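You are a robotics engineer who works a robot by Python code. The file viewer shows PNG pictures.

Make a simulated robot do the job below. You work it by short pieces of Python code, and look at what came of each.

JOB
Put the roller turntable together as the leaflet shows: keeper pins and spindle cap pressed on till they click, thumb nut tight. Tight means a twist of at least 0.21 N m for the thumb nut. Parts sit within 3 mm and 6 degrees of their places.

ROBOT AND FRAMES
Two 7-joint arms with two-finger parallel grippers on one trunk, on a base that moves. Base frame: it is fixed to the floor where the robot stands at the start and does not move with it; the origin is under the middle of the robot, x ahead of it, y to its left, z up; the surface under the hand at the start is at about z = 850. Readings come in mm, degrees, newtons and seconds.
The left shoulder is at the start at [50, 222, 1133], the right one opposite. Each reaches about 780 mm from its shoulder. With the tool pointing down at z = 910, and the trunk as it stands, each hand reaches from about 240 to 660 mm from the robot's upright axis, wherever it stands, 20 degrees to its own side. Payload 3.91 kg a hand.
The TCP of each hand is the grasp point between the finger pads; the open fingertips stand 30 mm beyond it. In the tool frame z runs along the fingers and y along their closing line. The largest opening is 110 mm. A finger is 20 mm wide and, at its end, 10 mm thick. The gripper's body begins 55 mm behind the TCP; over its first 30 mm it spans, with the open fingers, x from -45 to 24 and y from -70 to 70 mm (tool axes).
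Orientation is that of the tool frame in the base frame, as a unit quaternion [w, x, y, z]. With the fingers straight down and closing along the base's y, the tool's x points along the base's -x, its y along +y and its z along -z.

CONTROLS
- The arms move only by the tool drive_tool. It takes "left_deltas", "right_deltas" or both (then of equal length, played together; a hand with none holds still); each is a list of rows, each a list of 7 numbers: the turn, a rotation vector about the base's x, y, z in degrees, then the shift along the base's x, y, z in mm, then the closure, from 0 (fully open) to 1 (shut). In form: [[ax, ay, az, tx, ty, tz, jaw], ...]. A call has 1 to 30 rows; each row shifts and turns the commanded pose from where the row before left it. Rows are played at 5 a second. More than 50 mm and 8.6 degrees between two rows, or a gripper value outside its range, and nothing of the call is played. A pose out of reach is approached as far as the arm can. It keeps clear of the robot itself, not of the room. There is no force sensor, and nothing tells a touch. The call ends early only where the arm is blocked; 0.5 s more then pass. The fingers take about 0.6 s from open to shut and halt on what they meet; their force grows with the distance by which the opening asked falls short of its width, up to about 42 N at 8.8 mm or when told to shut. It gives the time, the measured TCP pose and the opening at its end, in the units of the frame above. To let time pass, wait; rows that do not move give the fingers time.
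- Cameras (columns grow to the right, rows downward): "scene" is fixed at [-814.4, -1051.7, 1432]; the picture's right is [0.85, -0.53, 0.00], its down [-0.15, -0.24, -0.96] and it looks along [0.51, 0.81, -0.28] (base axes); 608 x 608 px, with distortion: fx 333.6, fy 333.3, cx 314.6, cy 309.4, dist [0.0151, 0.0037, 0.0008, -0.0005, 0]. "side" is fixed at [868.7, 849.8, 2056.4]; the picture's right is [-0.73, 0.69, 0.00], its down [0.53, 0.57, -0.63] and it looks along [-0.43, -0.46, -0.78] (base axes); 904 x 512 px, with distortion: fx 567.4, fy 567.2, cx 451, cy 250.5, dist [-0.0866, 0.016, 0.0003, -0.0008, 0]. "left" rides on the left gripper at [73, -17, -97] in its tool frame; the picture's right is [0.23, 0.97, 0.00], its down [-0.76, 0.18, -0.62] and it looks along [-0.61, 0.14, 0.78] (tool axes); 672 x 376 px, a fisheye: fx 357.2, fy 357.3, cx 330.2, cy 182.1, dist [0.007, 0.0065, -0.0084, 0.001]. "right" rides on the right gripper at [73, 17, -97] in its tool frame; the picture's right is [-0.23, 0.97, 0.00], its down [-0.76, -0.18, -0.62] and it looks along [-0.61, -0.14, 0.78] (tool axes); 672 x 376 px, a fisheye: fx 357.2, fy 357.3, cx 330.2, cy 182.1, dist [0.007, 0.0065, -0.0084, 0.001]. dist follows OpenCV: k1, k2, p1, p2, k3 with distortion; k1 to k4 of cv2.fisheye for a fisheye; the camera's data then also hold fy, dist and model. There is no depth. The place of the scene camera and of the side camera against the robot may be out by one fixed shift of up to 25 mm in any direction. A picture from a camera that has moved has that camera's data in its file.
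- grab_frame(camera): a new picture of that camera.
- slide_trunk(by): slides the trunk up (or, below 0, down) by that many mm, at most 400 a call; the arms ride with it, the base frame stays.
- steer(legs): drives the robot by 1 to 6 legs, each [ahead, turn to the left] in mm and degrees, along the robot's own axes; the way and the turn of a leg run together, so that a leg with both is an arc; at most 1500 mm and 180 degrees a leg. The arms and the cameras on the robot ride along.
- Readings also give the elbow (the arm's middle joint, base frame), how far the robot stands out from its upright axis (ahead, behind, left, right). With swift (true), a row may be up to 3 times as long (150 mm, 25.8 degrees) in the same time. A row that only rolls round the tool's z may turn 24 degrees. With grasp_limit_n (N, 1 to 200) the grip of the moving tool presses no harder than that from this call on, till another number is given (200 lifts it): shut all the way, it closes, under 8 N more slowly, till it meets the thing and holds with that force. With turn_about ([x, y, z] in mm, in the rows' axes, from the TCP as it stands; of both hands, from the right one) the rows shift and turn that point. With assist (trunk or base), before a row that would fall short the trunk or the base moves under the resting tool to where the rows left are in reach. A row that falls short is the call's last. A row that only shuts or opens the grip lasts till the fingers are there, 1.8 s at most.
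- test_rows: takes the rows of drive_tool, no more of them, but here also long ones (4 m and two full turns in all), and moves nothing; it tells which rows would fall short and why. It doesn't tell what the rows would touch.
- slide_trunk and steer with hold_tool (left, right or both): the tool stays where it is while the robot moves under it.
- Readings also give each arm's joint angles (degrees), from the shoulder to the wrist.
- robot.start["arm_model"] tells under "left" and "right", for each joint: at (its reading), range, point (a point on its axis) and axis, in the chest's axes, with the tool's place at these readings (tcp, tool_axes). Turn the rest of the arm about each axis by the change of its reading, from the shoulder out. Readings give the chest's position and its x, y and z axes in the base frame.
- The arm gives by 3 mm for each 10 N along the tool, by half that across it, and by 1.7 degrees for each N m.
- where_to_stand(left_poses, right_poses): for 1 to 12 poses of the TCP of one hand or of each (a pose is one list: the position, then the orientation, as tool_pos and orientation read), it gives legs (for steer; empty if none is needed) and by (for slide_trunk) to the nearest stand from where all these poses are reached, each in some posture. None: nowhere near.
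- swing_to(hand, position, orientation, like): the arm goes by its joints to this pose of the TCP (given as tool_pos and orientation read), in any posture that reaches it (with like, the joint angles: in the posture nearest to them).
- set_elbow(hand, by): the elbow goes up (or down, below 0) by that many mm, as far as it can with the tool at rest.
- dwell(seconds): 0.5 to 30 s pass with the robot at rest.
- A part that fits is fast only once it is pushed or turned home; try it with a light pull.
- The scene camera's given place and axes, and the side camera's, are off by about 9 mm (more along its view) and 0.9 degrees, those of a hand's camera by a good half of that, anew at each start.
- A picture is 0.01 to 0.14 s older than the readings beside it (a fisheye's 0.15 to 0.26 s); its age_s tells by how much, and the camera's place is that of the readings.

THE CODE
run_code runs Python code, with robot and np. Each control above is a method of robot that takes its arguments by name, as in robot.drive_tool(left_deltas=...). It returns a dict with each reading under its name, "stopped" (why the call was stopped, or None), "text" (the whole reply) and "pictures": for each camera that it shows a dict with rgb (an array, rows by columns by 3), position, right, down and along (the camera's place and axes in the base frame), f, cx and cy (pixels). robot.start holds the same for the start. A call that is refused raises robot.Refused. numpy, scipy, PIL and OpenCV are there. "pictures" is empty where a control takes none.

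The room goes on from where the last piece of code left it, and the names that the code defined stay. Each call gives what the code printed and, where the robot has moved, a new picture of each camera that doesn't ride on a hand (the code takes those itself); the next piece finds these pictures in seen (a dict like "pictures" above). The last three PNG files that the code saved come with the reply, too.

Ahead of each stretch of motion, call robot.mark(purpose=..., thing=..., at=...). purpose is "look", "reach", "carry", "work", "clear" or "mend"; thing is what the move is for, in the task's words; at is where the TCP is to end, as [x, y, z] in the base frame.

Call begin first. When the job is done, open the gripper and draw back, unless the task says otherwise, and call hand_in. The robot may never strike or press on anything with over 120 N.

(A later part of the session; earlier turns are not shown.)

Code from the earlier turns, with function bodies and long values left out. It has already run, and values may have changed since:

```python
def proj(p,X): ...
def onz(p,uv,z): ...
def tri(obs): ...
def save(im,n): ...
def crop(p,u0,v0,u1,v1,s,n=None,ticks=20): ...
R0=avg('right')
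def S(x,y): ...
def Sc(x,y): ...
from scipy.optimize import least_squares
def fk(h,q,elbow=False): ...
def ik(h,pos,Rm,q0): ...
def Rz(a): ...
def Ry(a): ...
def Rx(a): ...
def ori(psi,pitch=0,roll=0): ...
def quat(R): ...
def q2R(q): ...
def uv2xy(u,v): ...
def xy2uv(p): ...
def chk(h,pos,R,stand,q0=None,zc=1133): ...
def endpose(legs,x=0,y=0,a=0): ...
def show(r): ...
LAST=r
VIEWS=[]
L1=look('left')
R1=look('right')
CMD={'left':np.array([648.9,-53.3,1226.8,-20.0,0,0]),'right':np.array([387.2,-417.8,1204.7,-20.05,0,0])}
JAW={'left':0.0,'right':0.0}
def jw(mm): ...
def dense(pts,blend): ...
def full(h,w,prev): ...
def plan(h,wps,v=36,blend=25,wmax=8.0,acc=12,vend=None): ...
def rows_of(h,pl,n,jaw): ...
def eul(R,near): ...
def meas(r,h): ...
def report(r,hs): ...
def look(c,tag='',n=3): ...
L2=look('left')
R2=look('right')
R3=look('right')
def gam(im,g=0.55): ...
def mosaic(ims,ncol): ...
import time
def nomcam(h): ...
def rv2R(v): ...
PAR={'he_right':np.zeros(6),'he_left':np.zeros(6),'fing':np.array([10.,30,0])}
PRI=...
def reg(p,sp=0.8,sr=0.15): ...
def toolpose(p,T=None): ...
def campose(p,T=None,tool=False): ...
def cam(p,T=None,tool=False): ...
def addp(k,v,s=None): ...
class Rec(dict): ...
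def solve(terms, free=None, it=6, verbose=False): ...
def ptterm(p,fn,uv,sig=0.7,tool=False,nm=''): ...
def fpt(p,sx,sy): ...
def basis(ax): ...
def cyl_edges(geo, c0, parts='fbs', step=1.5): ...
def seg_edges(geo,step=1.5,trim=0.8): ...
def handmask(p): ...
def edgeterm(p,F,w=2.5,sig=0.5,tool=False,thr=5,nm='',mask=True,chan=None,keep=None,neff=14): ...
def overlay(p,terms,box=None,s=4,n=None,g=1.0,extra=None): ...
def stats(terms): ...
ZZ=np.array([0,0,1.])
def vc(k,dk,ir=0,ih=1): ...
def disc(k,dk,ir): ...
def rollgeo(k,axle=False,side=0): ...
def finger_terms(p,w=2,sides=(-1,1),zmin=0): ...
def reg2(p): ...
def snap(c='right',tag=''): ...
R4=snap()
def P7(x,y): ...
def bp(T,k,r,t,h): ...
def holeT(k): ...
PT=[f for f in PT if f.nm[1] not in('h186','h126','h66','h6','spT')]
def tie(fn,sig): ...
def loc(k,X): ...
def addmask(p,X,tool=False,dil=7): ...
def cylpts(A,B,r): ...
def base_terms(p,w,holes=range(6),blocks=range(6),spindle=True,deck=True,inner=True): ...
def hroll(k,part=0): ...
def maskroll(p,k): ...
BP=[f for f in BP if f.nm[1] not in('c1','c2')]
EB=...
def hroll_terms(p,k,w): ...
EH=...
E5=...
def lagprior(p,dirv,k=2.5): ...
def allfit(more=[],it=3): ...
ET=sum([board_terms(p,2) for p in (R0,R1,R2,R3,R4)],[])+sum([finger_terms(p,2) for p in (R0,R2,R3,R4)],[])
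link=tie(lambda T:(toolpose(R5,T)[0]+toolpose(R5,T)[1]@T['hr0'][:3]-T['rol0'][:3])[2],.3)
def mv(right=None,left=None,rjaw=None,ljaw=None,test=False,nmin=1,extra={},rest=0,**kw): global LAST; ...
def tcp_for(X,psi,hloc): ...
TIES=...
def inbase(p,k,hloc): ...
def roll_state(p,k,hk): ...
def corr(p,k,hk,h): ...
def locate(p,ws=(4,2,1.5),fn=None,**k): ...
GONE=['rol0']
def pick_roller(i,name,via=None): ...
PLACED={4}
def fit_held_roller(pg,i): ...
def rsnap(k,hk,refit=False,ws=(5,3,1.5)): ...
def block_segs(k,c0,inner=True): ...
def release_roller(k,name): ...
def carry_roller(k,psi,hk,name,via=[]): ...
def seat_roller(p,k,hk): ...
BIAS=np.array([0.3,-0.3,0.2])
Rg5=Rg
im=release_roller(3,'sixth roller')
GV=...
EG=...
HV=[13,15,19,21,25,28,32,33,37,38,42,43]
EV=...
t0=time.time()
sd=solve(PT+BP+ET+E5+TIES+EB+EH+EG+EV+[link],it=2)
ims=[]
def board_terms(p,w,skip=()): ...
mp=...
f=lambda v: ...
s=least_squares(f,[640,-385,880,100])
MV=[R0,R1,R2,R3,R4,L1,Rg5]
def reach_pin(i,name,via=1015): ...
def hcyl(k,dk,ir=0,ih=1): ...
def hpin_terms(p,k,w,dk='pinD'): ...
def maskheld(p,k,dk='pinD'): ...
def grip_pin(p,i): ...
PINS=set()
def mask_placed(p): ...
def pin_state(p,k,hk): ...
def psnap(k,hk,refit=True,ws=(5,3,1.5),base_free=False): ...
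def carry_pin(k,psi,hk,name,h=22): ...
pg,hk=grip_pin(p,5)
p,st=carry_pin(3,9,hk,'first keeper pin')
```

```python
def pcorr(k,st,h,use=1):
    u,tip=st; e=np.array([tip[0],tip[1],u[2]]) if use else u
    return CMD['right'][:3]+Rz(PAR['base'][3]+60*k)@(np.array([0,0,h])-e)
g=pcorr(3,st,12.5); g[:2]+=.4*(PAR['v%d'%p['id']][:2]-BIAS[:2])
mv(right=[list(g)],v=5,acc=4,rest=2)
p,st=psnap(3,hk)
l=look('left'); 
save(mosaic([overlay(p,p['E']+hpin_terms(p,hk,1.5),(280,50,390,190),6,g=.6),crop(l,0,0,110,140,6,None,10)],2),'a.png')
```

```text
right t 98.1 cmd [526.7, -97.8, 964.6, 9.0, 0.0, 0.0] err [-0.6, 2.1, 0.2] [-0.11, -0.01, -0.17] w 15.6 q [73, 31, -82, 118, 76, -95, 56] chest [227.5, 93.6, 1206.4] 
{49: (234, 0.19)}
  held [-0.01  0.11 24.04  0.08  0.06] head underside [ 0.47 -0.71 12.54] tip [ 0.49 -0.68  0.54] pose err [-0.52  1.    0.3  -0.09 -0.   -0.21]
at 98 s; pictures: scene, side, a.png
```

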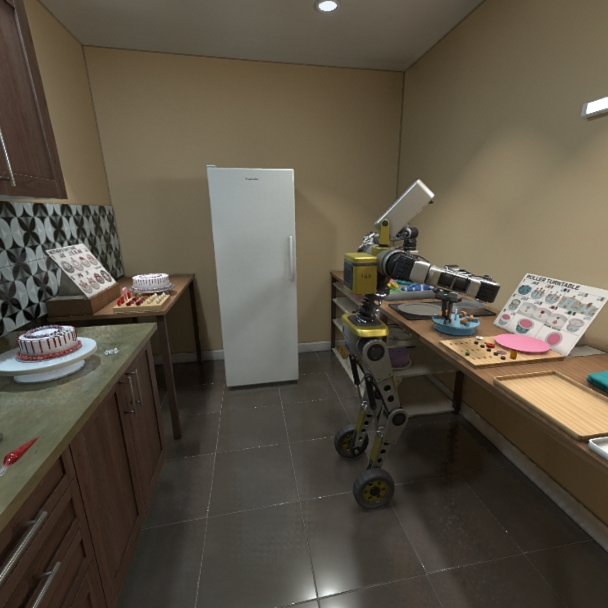

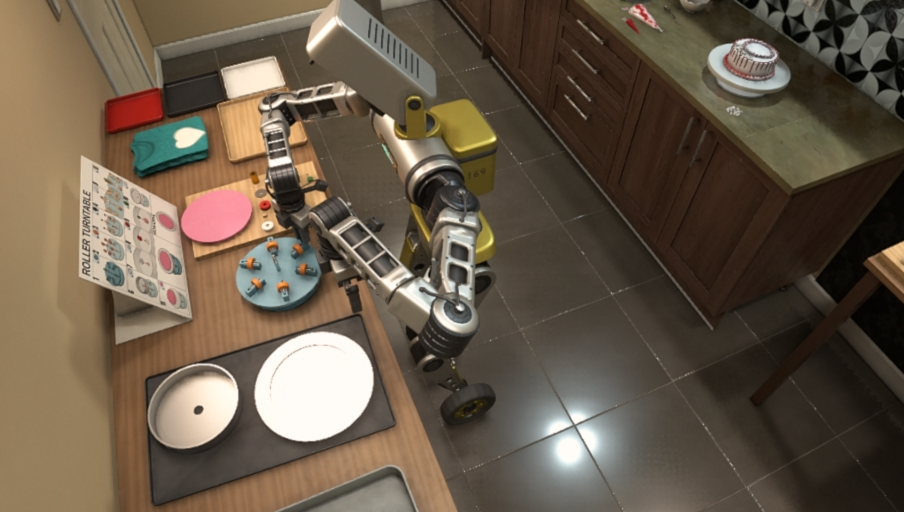

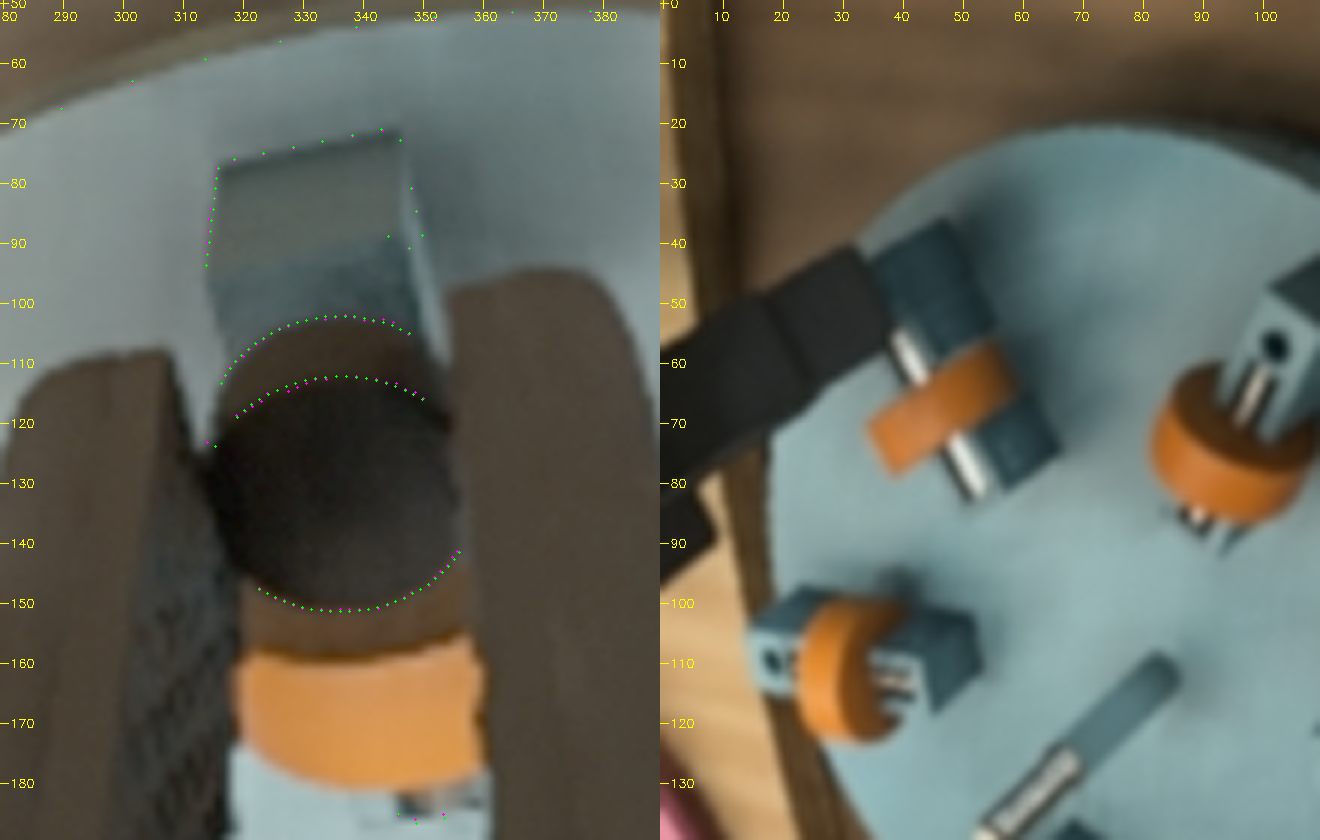

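```python
g=pcorr(3,st,6); c=CMD['right']
mv(right=[[g[0],g[1],c[2]-.5],list(g)],v=2,acc=2,blend=.2,rest=2)
p,st=psnap(3,hk)
ims=[overlay(p,hpin_terms(p,hk,1.5),(280,50,390,190),6,g=.6)]
if st[0][2]<7.5:
    g=pcorr(3,st,0); mv(right=[[c[0]*0+CMD['right'][0],CMD['right'][1],g[2]]],v=2.5,acc=2,rest=2); p,st=psnap(3,hk)
    ims.append(overlay(p,hpin_terms(p,hk,1.5),(280,50,390,190),6,g=.6))
save(mosaic(ims,2),'a.png')
```

```text
right t 99.6 cmd [527.3, -98.4, 958.0, 9.0, 0.0, 0.0] err [-0.9, 1.8, 1.8] [-0.11, -0.12, -0.17] w 15.6 q [72, 31, -83, 118, 75, -94, 56] chest [227.2, 93.7, 1206.5] 
{51: (237, 0.2)}
  held [ 0.02  0.1  23.99  0.02  0.06] head underside [0.05 0.02 7.9 ] tip [ 0.06  0.05 -4.1 ] pose err [-0.57  0.97  2.15 -0.13 -0.05 -0.22]
at 100 s; pictures: scene, side, a.png
```

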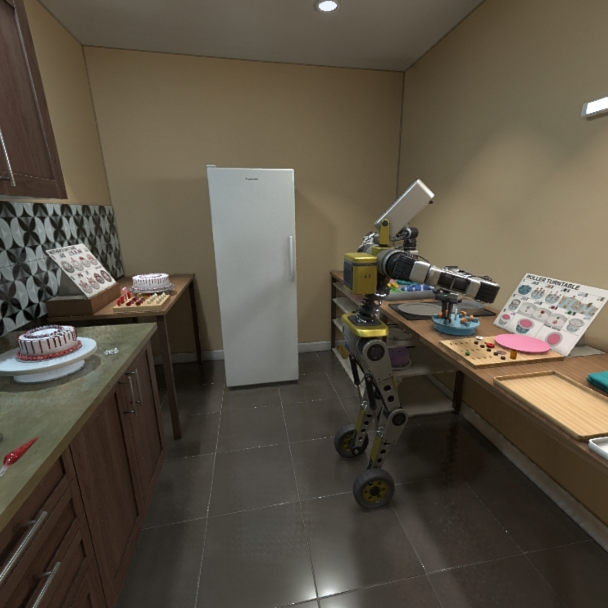

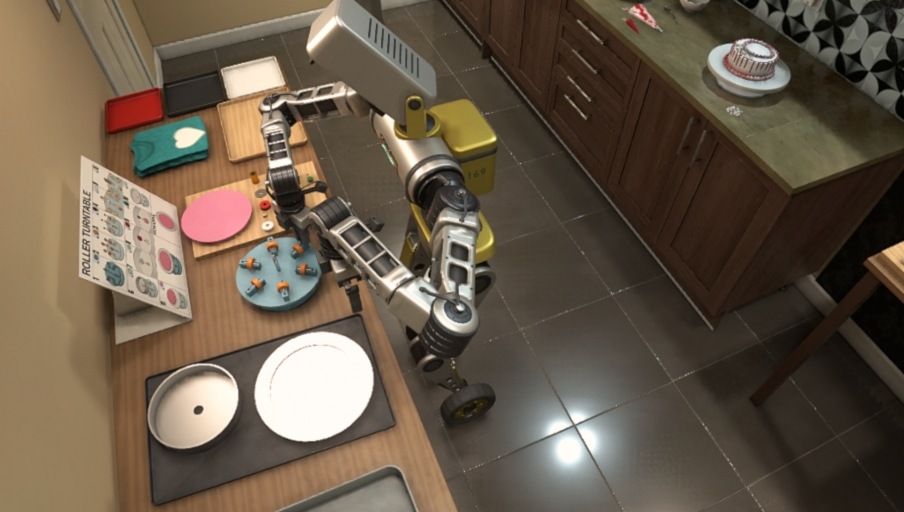

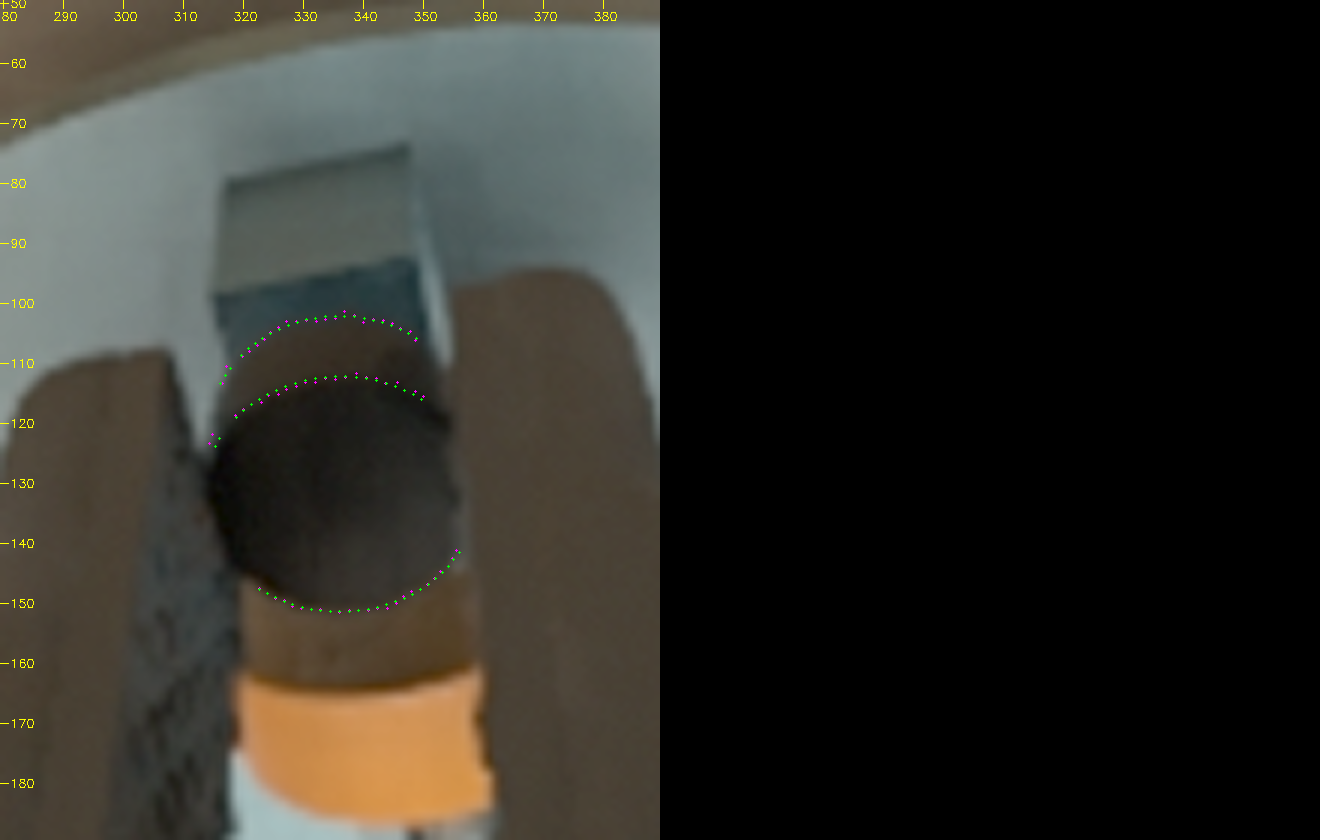

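```python
def dz(d,v=3,rest=2,**k):
    c=CMD['right']; return mv(right=[[c[0],c[1],c[2]+d]],v=v,acc=max(v,2),rest=rest,**k)
dz(-4); p,st=psnap(3,hk)
ims=[overlay(p,hpin_terms(p,hk,1.5),(280,50,390,190),6,g=.6)]
if st[0][2]<5.5:
    dz(-st[0][2]); p,st=psnap(3,hk)
    ims.append(overlay(p,hpin_terms(p,hk,1.5),(280,50,390,190),6,g=.6))
save(mosaic(ims,2),'a.png')
```

```text
right t 100.7 cmd [527.3, -98.4, 954.0, 9.0, 0.0, 0.0] err [-1.4, 0.1, 3.4] [0.02, -0.23, -0.17] w 15.6 q [72, 31, -83, 118, 75, -94, 56] chest [227.1, 93.9, 1206.5] 
{52: (233, 0.19)}
  held [ 0.06  0.1  23.96  0.09  0.07] head underside [0.12 0.01 5.48] tip [ 0.1   0.04 -6.52] pose err [-0.68  0.93  3.69 -0.05 -0.17 -0.2 ]
right t 101.8 cmd [527.3, -98.4, 948.6, 9.0, 0.0, 0.0] err [-0.7, 1.5, 4.1] [0.01, -0.11, -0.17] w 15.6 q [72, 31, -83, 117, 74, -94, 56] chest [226.4, 92.0, 1206.0] 
{53: (222, 0.18)}
  held [ 0.08  0.11 23.95  0.05 -0.  ] head underside [ 0.1  -0.01  0.5 ] tip [  0.09  -0.   -11.5 ] pose err [-0.56  0.91  4.19  0.02 -0.03 -0.2 ]
at 102 s; pictures: scene, side, a.png
```

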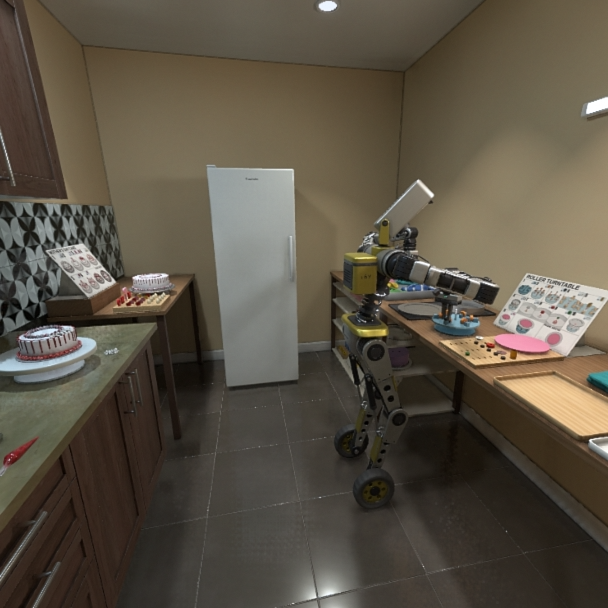

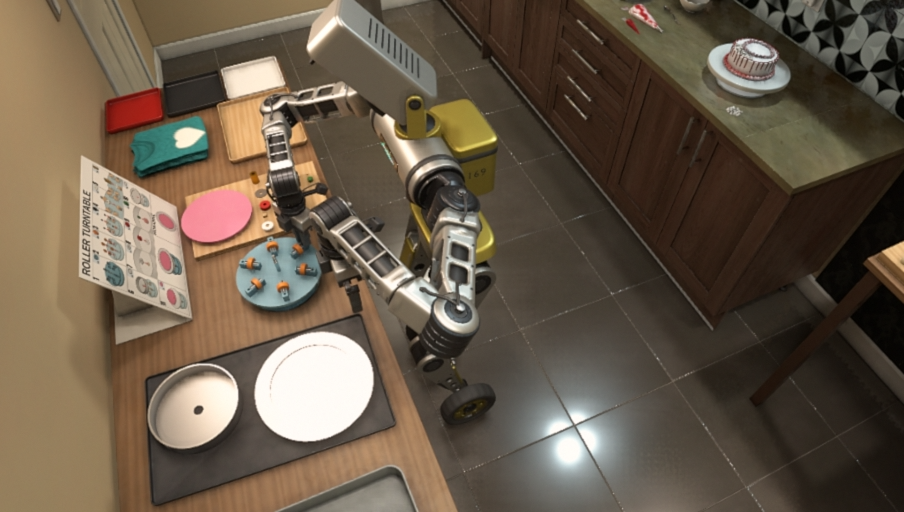

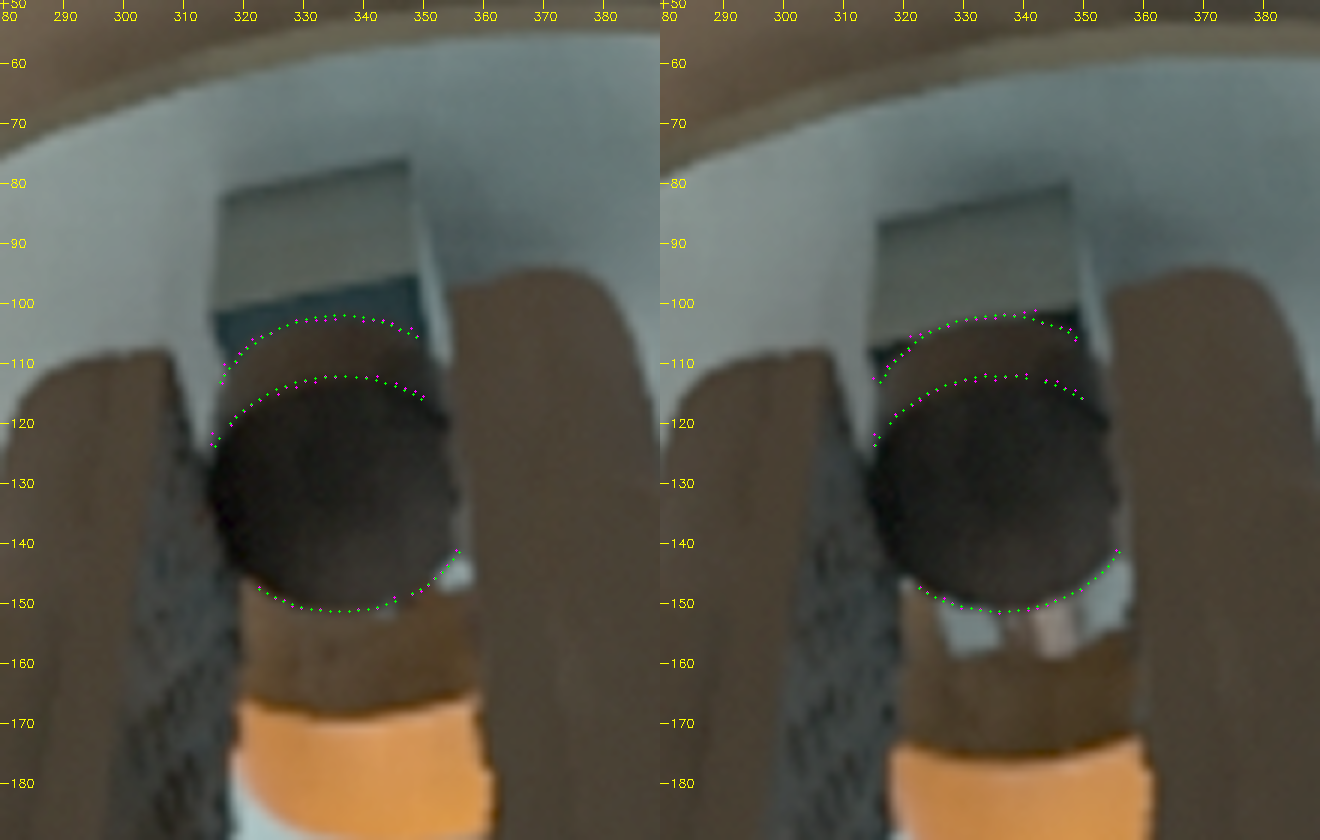

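```python
c=CMD['right']; robot.mark(purpose='work',thing='first keeper pin',at=[c[0],c[1],952])
dz(-4.5); p,st=psnap(3,hk)
overlay(p,hpin_terms(p,hk,1.5),(280,50,390,190),6,'a.png',g=.6);
```

```text
right t 102.9 cmd [527.3, -98.4, 944.1, 9.0, 0.0, 0.0] err [-0.8, 1.7, 8.4] [-0.2, -0.36, -0.17] w 15.6 q [72, 31, -83, 117, 74, -94, 56] chest [225.8, 93.4, 1205.5] 
{54: (106, 0.44)}
  held [ 0.01  0.06 24.    0.02  0.06] head underside [-0.26  0.09 -2.54] tip [ -0.28   0.09 -14.54] pose err [-0.32  0.91  5.69  0.01 -0.14 -0.22]
at 103 s; pictures: scene, side, a.png
```

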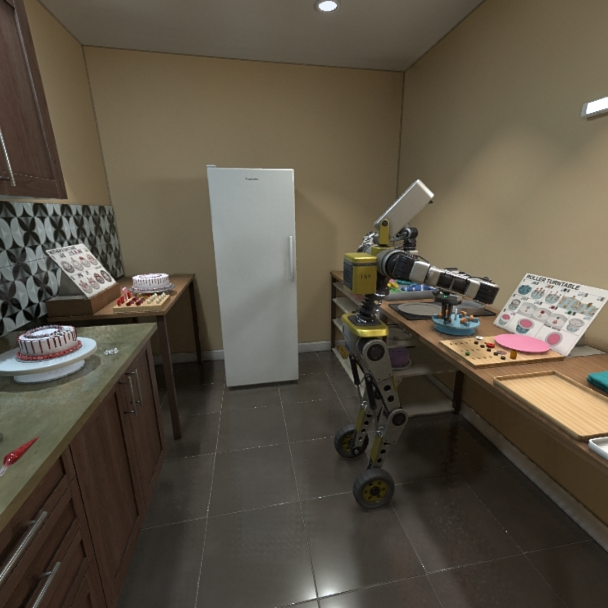

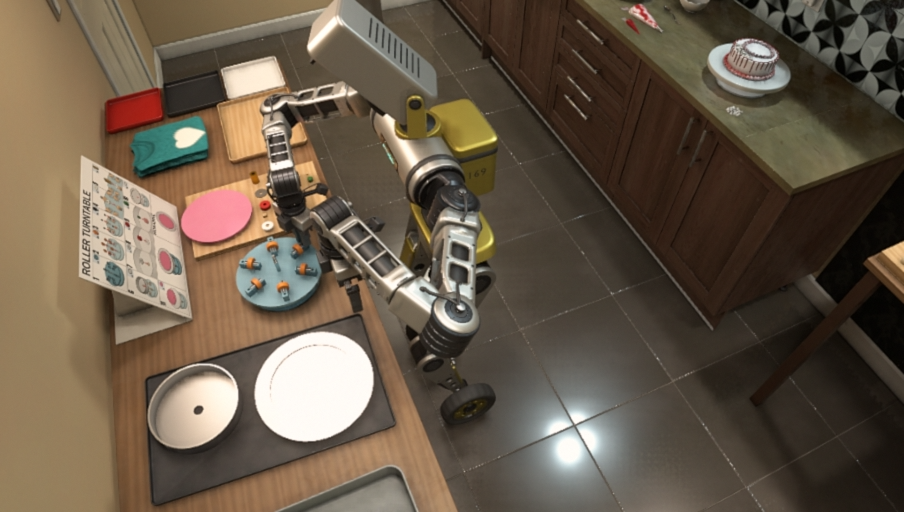

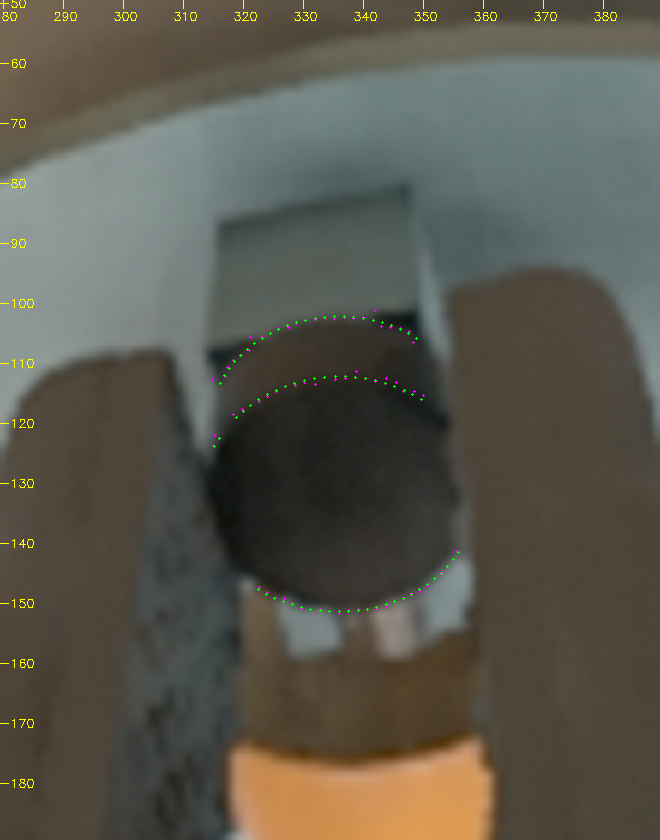

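```python
def psnap(k,hk,refit=True,ws=(5,3,1.5)):
    p=snap(); v='v%d'%p['id']; PRI[v][1][:3]=2.5; PRI[v][0][:3]=(p['e'][0]+p['e'][1])/2; PAR[v][:3]=PRI[v][0][:3]; PRI[v][1][3:]=.2
    if refit:
        for w in (2.5,1.5): solve(hpin_terms(p,hk,w),free=[hk],it=3)
    maskheld(p,hk); mask_placed(p); p['E']=locate(p,ws); st=pin_state(p,k,hk)
    print('  held',PAR[hk],'head underside',st[0],'tip',st[1],'pose err',PAR[v]); return p,st
p0,st=psnap(3,hk)
dz(PAR['v%d'%p0['id']][2]-.5+2.2,v=5); p,st=psnap(3,hk)
save(mosaic([overlay(q,[],(280,50,390,190),6,g=.6) for q in (p0,p)],2),'a.png')
```

```text
{55: (220, 0.17)}
  held [ 0.04  0.06 23.99  0.03 -0.05] head underside [ 0.05 -0.    0.33] tip [ -0.     0.06 -11.67] pose err [-0.68  1.08  8.55 -0.22 -0.22 -0.29]
right t 104.2 cmd [527.3, -98.4, 954.3, 9.0, 0.0, 0.0] err [-0.5, 1.6, -1.6] [-0.12, 0.11, -0.28] w 15.6 q [72, 31, -84, 117, 75, -93, 56] chest [225.8, 92.5, 1209.1] 
{56: (223, 0.21)}
  held [ 0.07  0.11 23.95  0.03  0.12] head underside [ 0.09 -0.03  0.43] tip [  0.15  -0.02 -11.57] pose err [-0.45  0.96 -1.64 -0.04  0.14 -0.27]
at 104 s; pictures: scene, side, a.png
```

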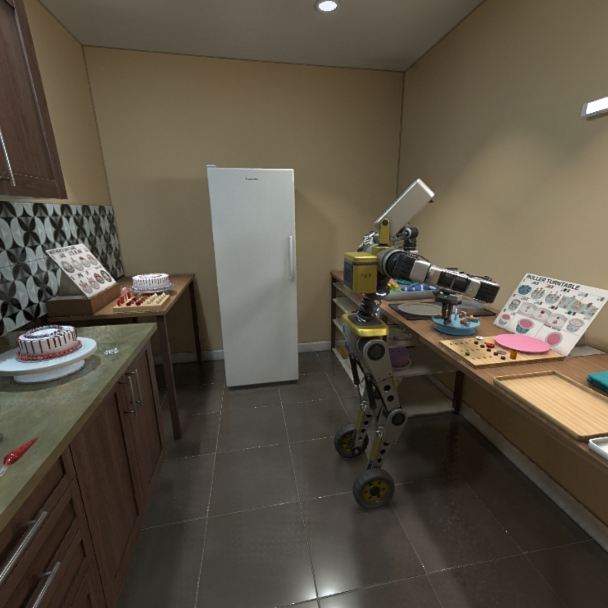

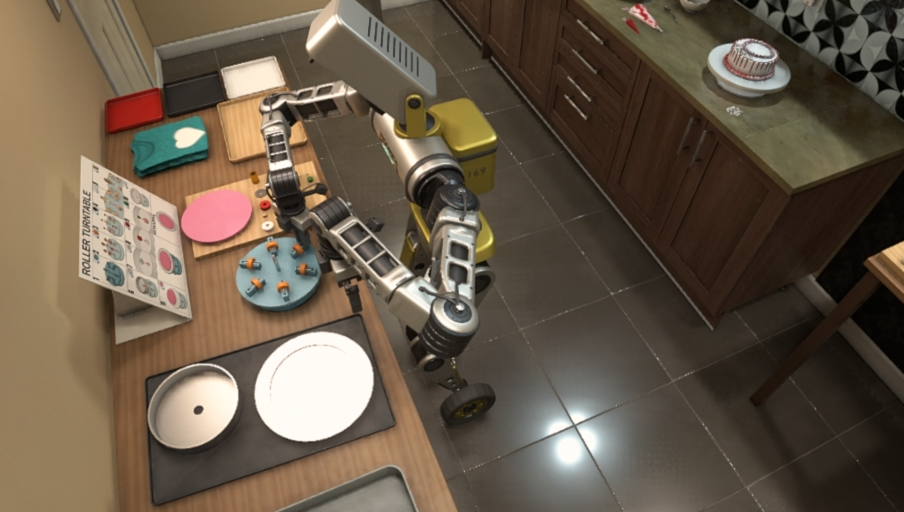

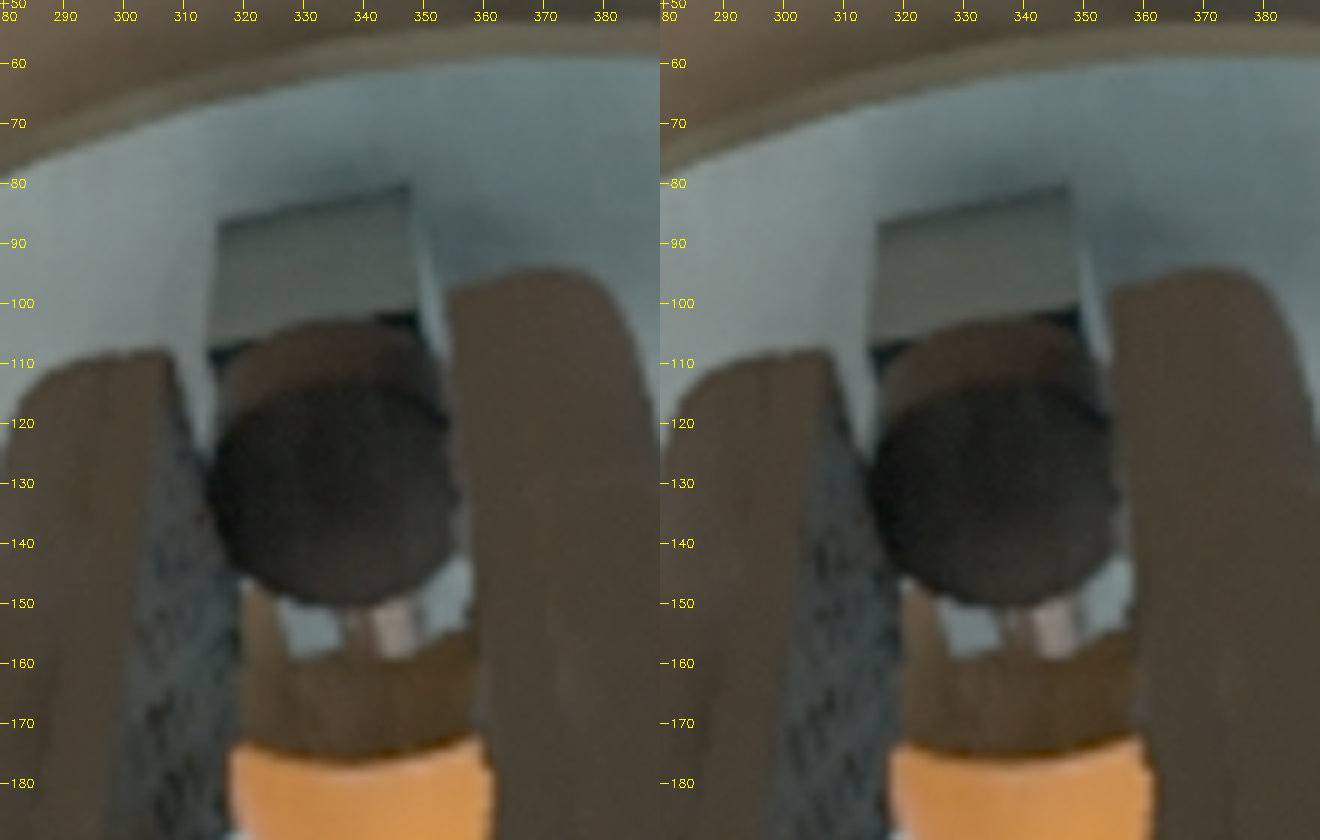

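```python
BIAS=np.array([-0.1,0.3,0.3])
def release_pin(k,name):
    c=CMD['right']; robot.mark(purpose='clear',thing=name,at=[c[0],c[1],1000]); mv(rjaw=jw(27)); PINS.add(k)
    return overlay(snap(),[],(280,50,390,190),4,g=.6)
def seat_pin(p,st,k,hk,name):
    ims=[overlay(p,[],(280,50,390,190),4,g=.6)]
    if np.hypot(*st[1][:2])>1.0:
        mv(right=[list(pcorr(k,st,12.3))],v=3,acc=3,rest=2); p,st=psnap(k,hk)
    g=pcorr(k,st,5.5); c=CMD['right']
    mv(right=[[g[0],g[1],c[2]-max(st[0][2]-12.3,.3)],list(g)],v=2,acc=2,blend=.2,rest=2)
    p,st=psnap(k,hk); ims.append(overlay(p,[],(280,50,390,190),4,g=.6))
    if st[0][2]>9.2 or np.hypot(*st[1][:2])>.8:
        save(mosaic(ims,3),'a.png'); raise RuntimeError('not entered')
    c=CMD['right']; zs=c[2]+PAR['v%d'%p['id']][2]-st[0][2]+.35
    robot.mark(purpose='work',thing=name,at=[c[0],c[1],zs])
    dz(zs-8.5-c[2],v=3.5); p,st=psnap(k,hk); ims.append(overlay(p,[],(280,50,390,190),4,g=.6))
    if st[0][2]>1.2:
        save(mosaic(ims,3),'a.png'); raise RuntimeError('not home')
    h0=st[0][2]
    dz(PAR['v%d'%p['id']][2]+1.9,v=5); p,st=psnap(k,hk); ims.append(overlay(p,[],(280,50,390,190),4,g=.6))
    print('  rise under pull %.2f'%(st[0][2]-h0)); save(mosaic(ims,4),'a.png'); return p,st
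def do_pin(i,k,psi,name,via):
    p=reach_pin(i,name,via); pg,hk=grip_pin(p,i)
    p,st=carry_pin(k,psi,hk,name,h=14.5); overlay(p,p['E'],None,2,'c.png')
    return seat_pin(p,st,k,hk,name)+(hk,)
save(release_pin(3,'first keeper pin'),'b.png')
p,st,hk=do_pin(4,4,69,'second keeper pin',995)
```

```text
right t 104.8 cmd [527.3, -98.4, 954.3, 9.0, 0.0, 0.0] err [-0.2, 1.2, -0.0] [0.11, 0.01, -0.28] w 27.3 q [72, 31, -84, 117, 75, -93, 55] chest [225.9, 92.4, 1209.2] 
11 rows: every row is in reach
right t 107.9 cmd [499.9, -278.2, 900.6, -20.5, 0.0, 0.0] err [-1.2, 0.4, -1.0] [0.25, 0.07, 0.11] w 27.3 q [63, 60, -81, 113, 72, -81, 53] chest [225.9, 92.4, 1209.3] 
{58: (335, 0.14)}
pin in tool [-1.03  0.07 24.06] [-0.93  0.2  -0.35  0.22  0.14  0.09]
right t 108.8 cmd [500.8, -278.5, 899.8, -20.5, 0.0, 0.0] err [-2.6, 0.3, -1.7] [0.27, 0.18, 0.11] w 15.2 q [63, 60, -81, 113, 72, -81, 53] chest [225.6, 92.5, 1209.3] 
{59: (351, 0.15)}
from board [-0.52  0.07 23.35]
hp4 [-1.01  0.13 23.23  0.03 -0.16]
17 rows: every row is in reach
right t 113.5 cmd [585.5, -171.6, 965.7, 69.0, 0.0, 0.0] err [-0.6, 0.5, 0.2] [-0.06, 0.09, 0.06] w 15.2 q [75, 36, -82, 103, 78, -92, -22] chest [227.3, 92.3, 1210.3] 
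{60: (192, 0.23)}
  held [-1.22  0.15 23.22 -0.05  1.13] head underside [-0.11 -0.86 14.48] tip [ 0.13 -0.87  2.49] pose err [-0.83  0.66  0.27 -0.01  0.03 -0.01]
right t 115.2 cmd [586.4, -171.8, 956.7, 69.0, 0.0, 0.0] err [-1.8, 1.5, 2.9] [-0.19, -0.13, 0.06] w 15.2 q [74, 36, -82, 103, 77, -91, -22] chest [227.1, 92.3, 1210.3] 
{61: (194, 0.21)}
  held [-1.26  0.14 23.21 -0.07  1.21] head underside [ 0.09 -0.24  8.12] tip [ 0.35 -0.21 -3.88] pose err [-1.3   0.48  2.89 -0.12 -0.15  0.01]
right t 116.7 cmd [586.4, -171.8, 943.4, 69.0, 0.0, 0.0] err [-1.6, 0.4, 8.7] [0.03, 0.16, 0.13] w 15.2 q [73, 35, -82, 102, 77, -90, -23] chest [226.2, 93.6, 1211.5] 
{62: (171, 0.2)}
  held [-1.33  0.09 23.28 -0.1   1.22] head underside [0.03 0.04 0.51] tip [  0.29  -0.   -11.48] pose err [-0.94  0.32  8.73 -0.01  0.11  0.06]
right t 118.0 cmd [586.4, -171.8, 954.0, 69.0, 0.0, 0.0] err [-1.4, 0.3, -1.8] [0.06, 0.32, 0.06] w 15.2 q [74, 35, -82, 102, 77, -90, -23] chest [226.7, 93.6, 1210.7] 
{63: (178, 0.18)}
  held [-1.34 -0.02 23.28 -0.11  1.24] head underside [0.03 0.07 0.53] tip [  0.29  -0.02 -11.47] pose err [-0.92  0.3  -1.88  0.08  0.3   0.04]
  rise under pull 0.02
at 118 s; pictures: scene, side, b.png, c.png, a.png
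```

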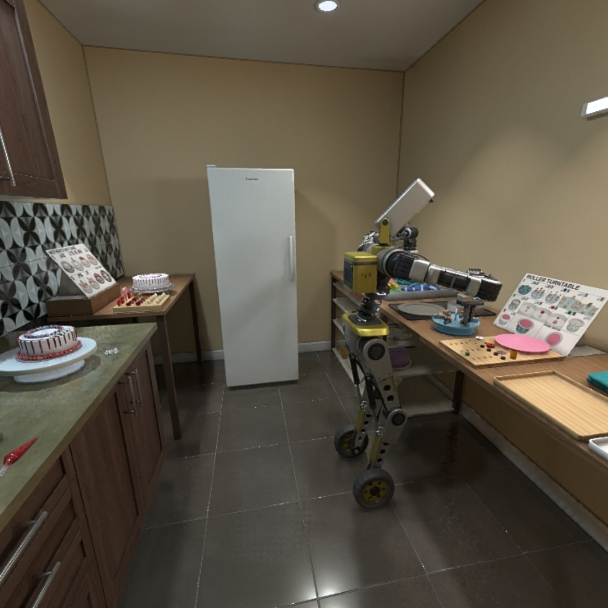

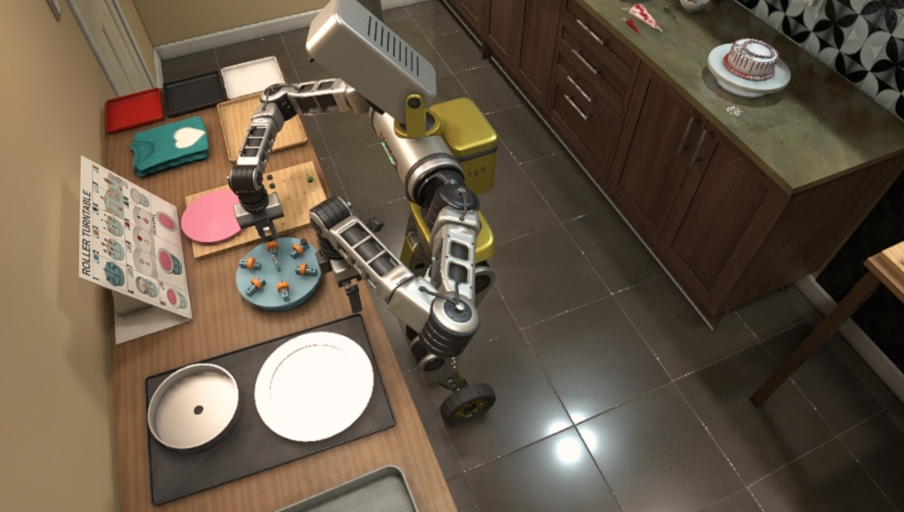

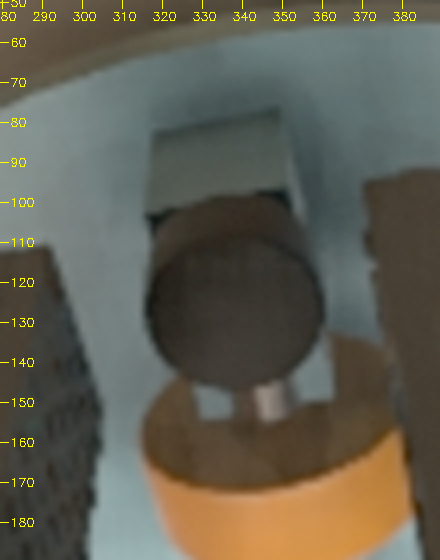

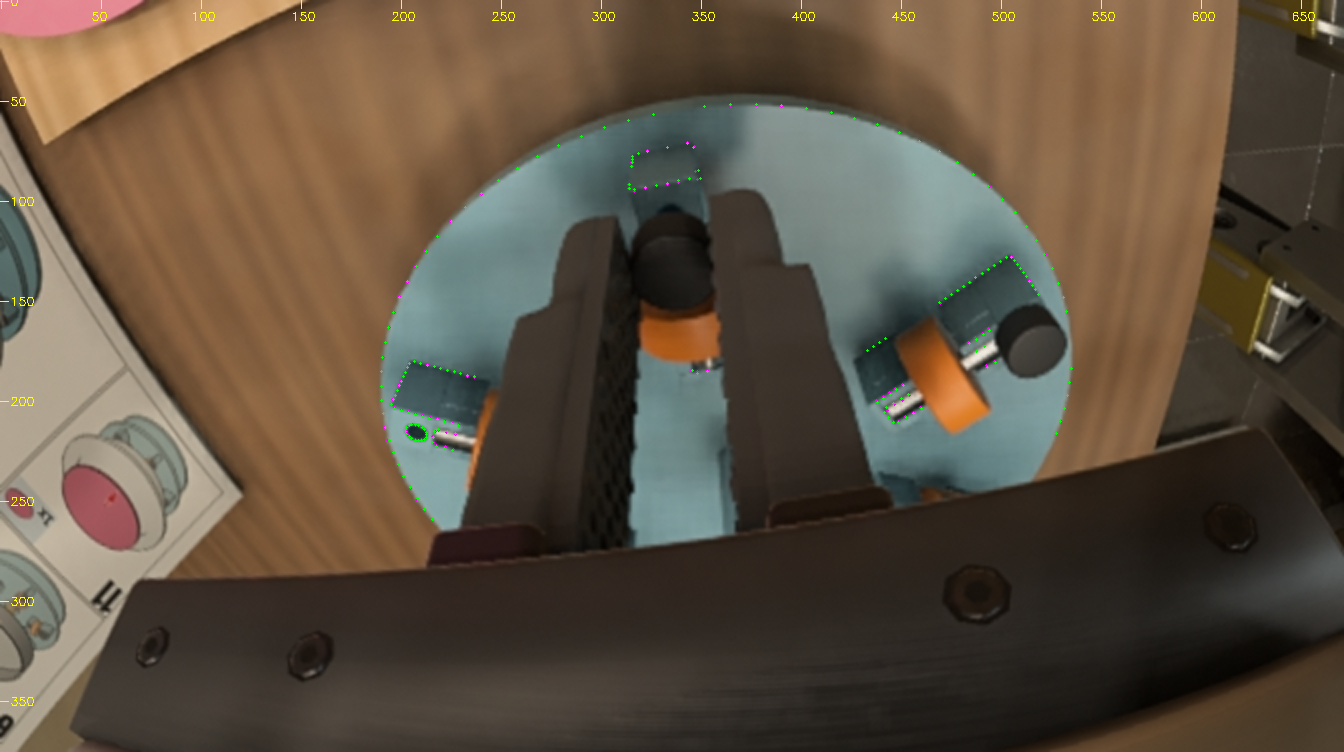

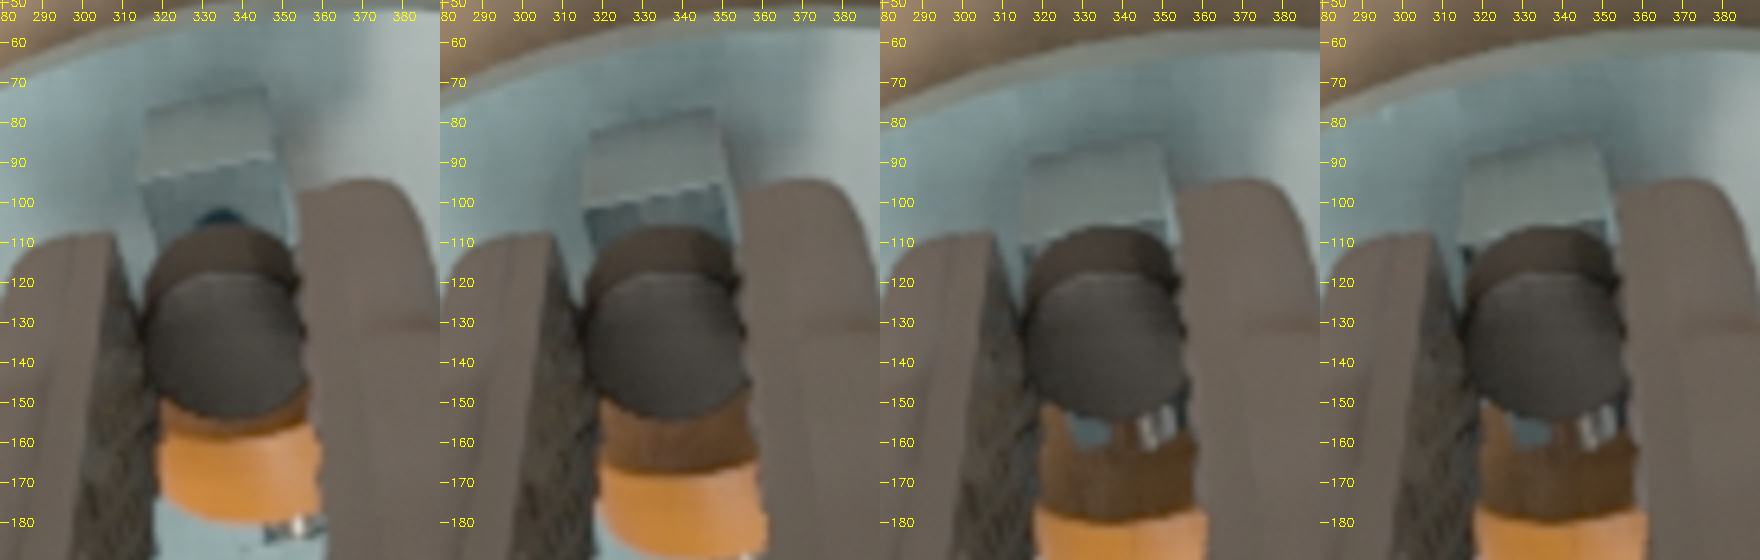

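```python
_gp=grip_pin
def grip_pin(p,i):
    p,hk=_gp(p,i); PRI[hk][1][3:]=.2; return p,hk
BIAS=np.array([-0.5,0.4,0.3])
save(release_pin(4,'second keeper pin'),'b.png')
p,st,hk=do_pin(3,2,-51,'third keeper pin',995)
```

```text
right t 118.9 cmd [586.4, -171.8, 954.0, 69.0, 0.0, 0.0] err [-1.7, -0.1, 0.2] [-0.12, -0.22, 0.13] w 27.0 q [74, 35, -82, 103, 76, -90, -22] chest [226.8, 93.5, 1210.8] 
17 rows: every row is in reach
right t 123.2 cmd [485.9, -315.7, 900.6, -20.5, 0.0, 0.0] err [2.2, 2.2, -0.9] [0.09, -0.13, 0.22] w 27.0 q [63, 65, -81, 111, 74, -79, 46] chest [227.9, 93.2, 1206.4] 
{65: (402, 0.19)}
pin in tool [ 1.54 -0.09 23.91] [ 1.47 -0.49 -0.55  0.12 -0.01  0.24]
right t 124.1 cmd [484.4, -315.2, 900.0, -20.5, 0.0, 0.0] err [-0.4, 0.8, -1.1] [0.09, -0.13, 0.22] w 15.8 q [63, 66, -81, 112, 74, -79, 46] chest [227.9, 93.2, 1206.4] 
{66: (321, 0.16)}
from board [-0.32  0.05 23.36]
hp3 [ 0.03  0.02 23.36 -0.16  0.95]
16 rows: every row is in reach
right t 128.4 cmd [561.0, -10.4, 965.9, -51.0, 0.0, 0.0] err [-2.3, 1.5, -0.9] [-0.1, 0.05, 0.18] w 15.8 q [77, 12, -86, 105, 78, -93, 123] chest [227.1, 92.8, 1203.6] 
{67: (185, 0.19)}
  held [ 0.3   0.07 23.52 -0.02 -0.06] head underside [ 1.77  0.26 13.91] tip [1.75 0.27 1.91] pose err [-1.65  1.4  -0.13 -0.05  0.07  0.02]
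right t 129.3 cmd [562.3, -11.6, 964.2, -51.0, 0.0, 0.0] err [-2.5, 2.0, 0.1] [-0.1, 0.05, 0.18] w 15.8 q [77, 13, -87, 105, 78, -93, 122] chest [227.1, 92.8, 1203.6] 
{68: (191, 0.18)}
  held [ 0.31  0.07 23.49 -0.01 -0.08] head underside [-0.45 -0.53 12.26] tip [-0.46 -0.51  0.26] pose err [-0.95  1.35 -0.19 -0.03  0.09  0.05]
right t 130.8 cmd [561.6, -11.6, 957.5, -51.0, 0.0, 0.0] err [-1.4, 1.1, 0.0] [0.15, 0.05, 0.23] w 15.8 q [76, 13, -87, 105, 77, -92, 122] chest [226.9, 93.1, 1203.6] 
{69: (188, 0.16)}
  held [ 0.45  0.08 23.45  0.   -0.04] head underside [-0.13  0.02  6.39] tip [-0.12  0.   -5.61] pose err [-0.86  1.01  0.65  0.13 -0.    0.1 ]
right t 132.3 cmd [561.6, -11.6, 943.6, -51.0, 0.0, 0.0] err [-1.7, 2.2, 8.7] [-0.1, -0.21, 0.07] w 15.8 q [75, 13, -88, 104, 76, -92, 122] chest [224.2, 92.8, 1204.7] 
{70: (173, 0.2)}
  held [ 0.44  0.04 23.42  0.01 -0.08] head underside [ 0.02 -0.03  0.11] tip [ -0.04  -0.03 -11.89] pose err [-0.95  1.34  8.24 -0.14 -0.12  0.03]
right t 133.4 cmd [561.6, -11.6, 953.7, -51.0, 0.0, 0.0] err [-1.5, 2.0, -1.2] [0.15, 0.05, 0.18] w 15.8 q [75, 13, -87, 105, 76, -92, 122] chest [227.8, 94.1, 1204.5] 
{71: (172, 0.18)}
  held [ 0.51 -0.01 23.35  0.01 -0.06] head underside [0.05 0.1  0.34] tip [  0.07   0.11 -11.66] pose err [-0.85  1.14 -1.74  0.07  0.12  0.1 ]
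  rise under pull 0.24
at 133 s; pictures: scene, side, b.png, c.png, a.png
```

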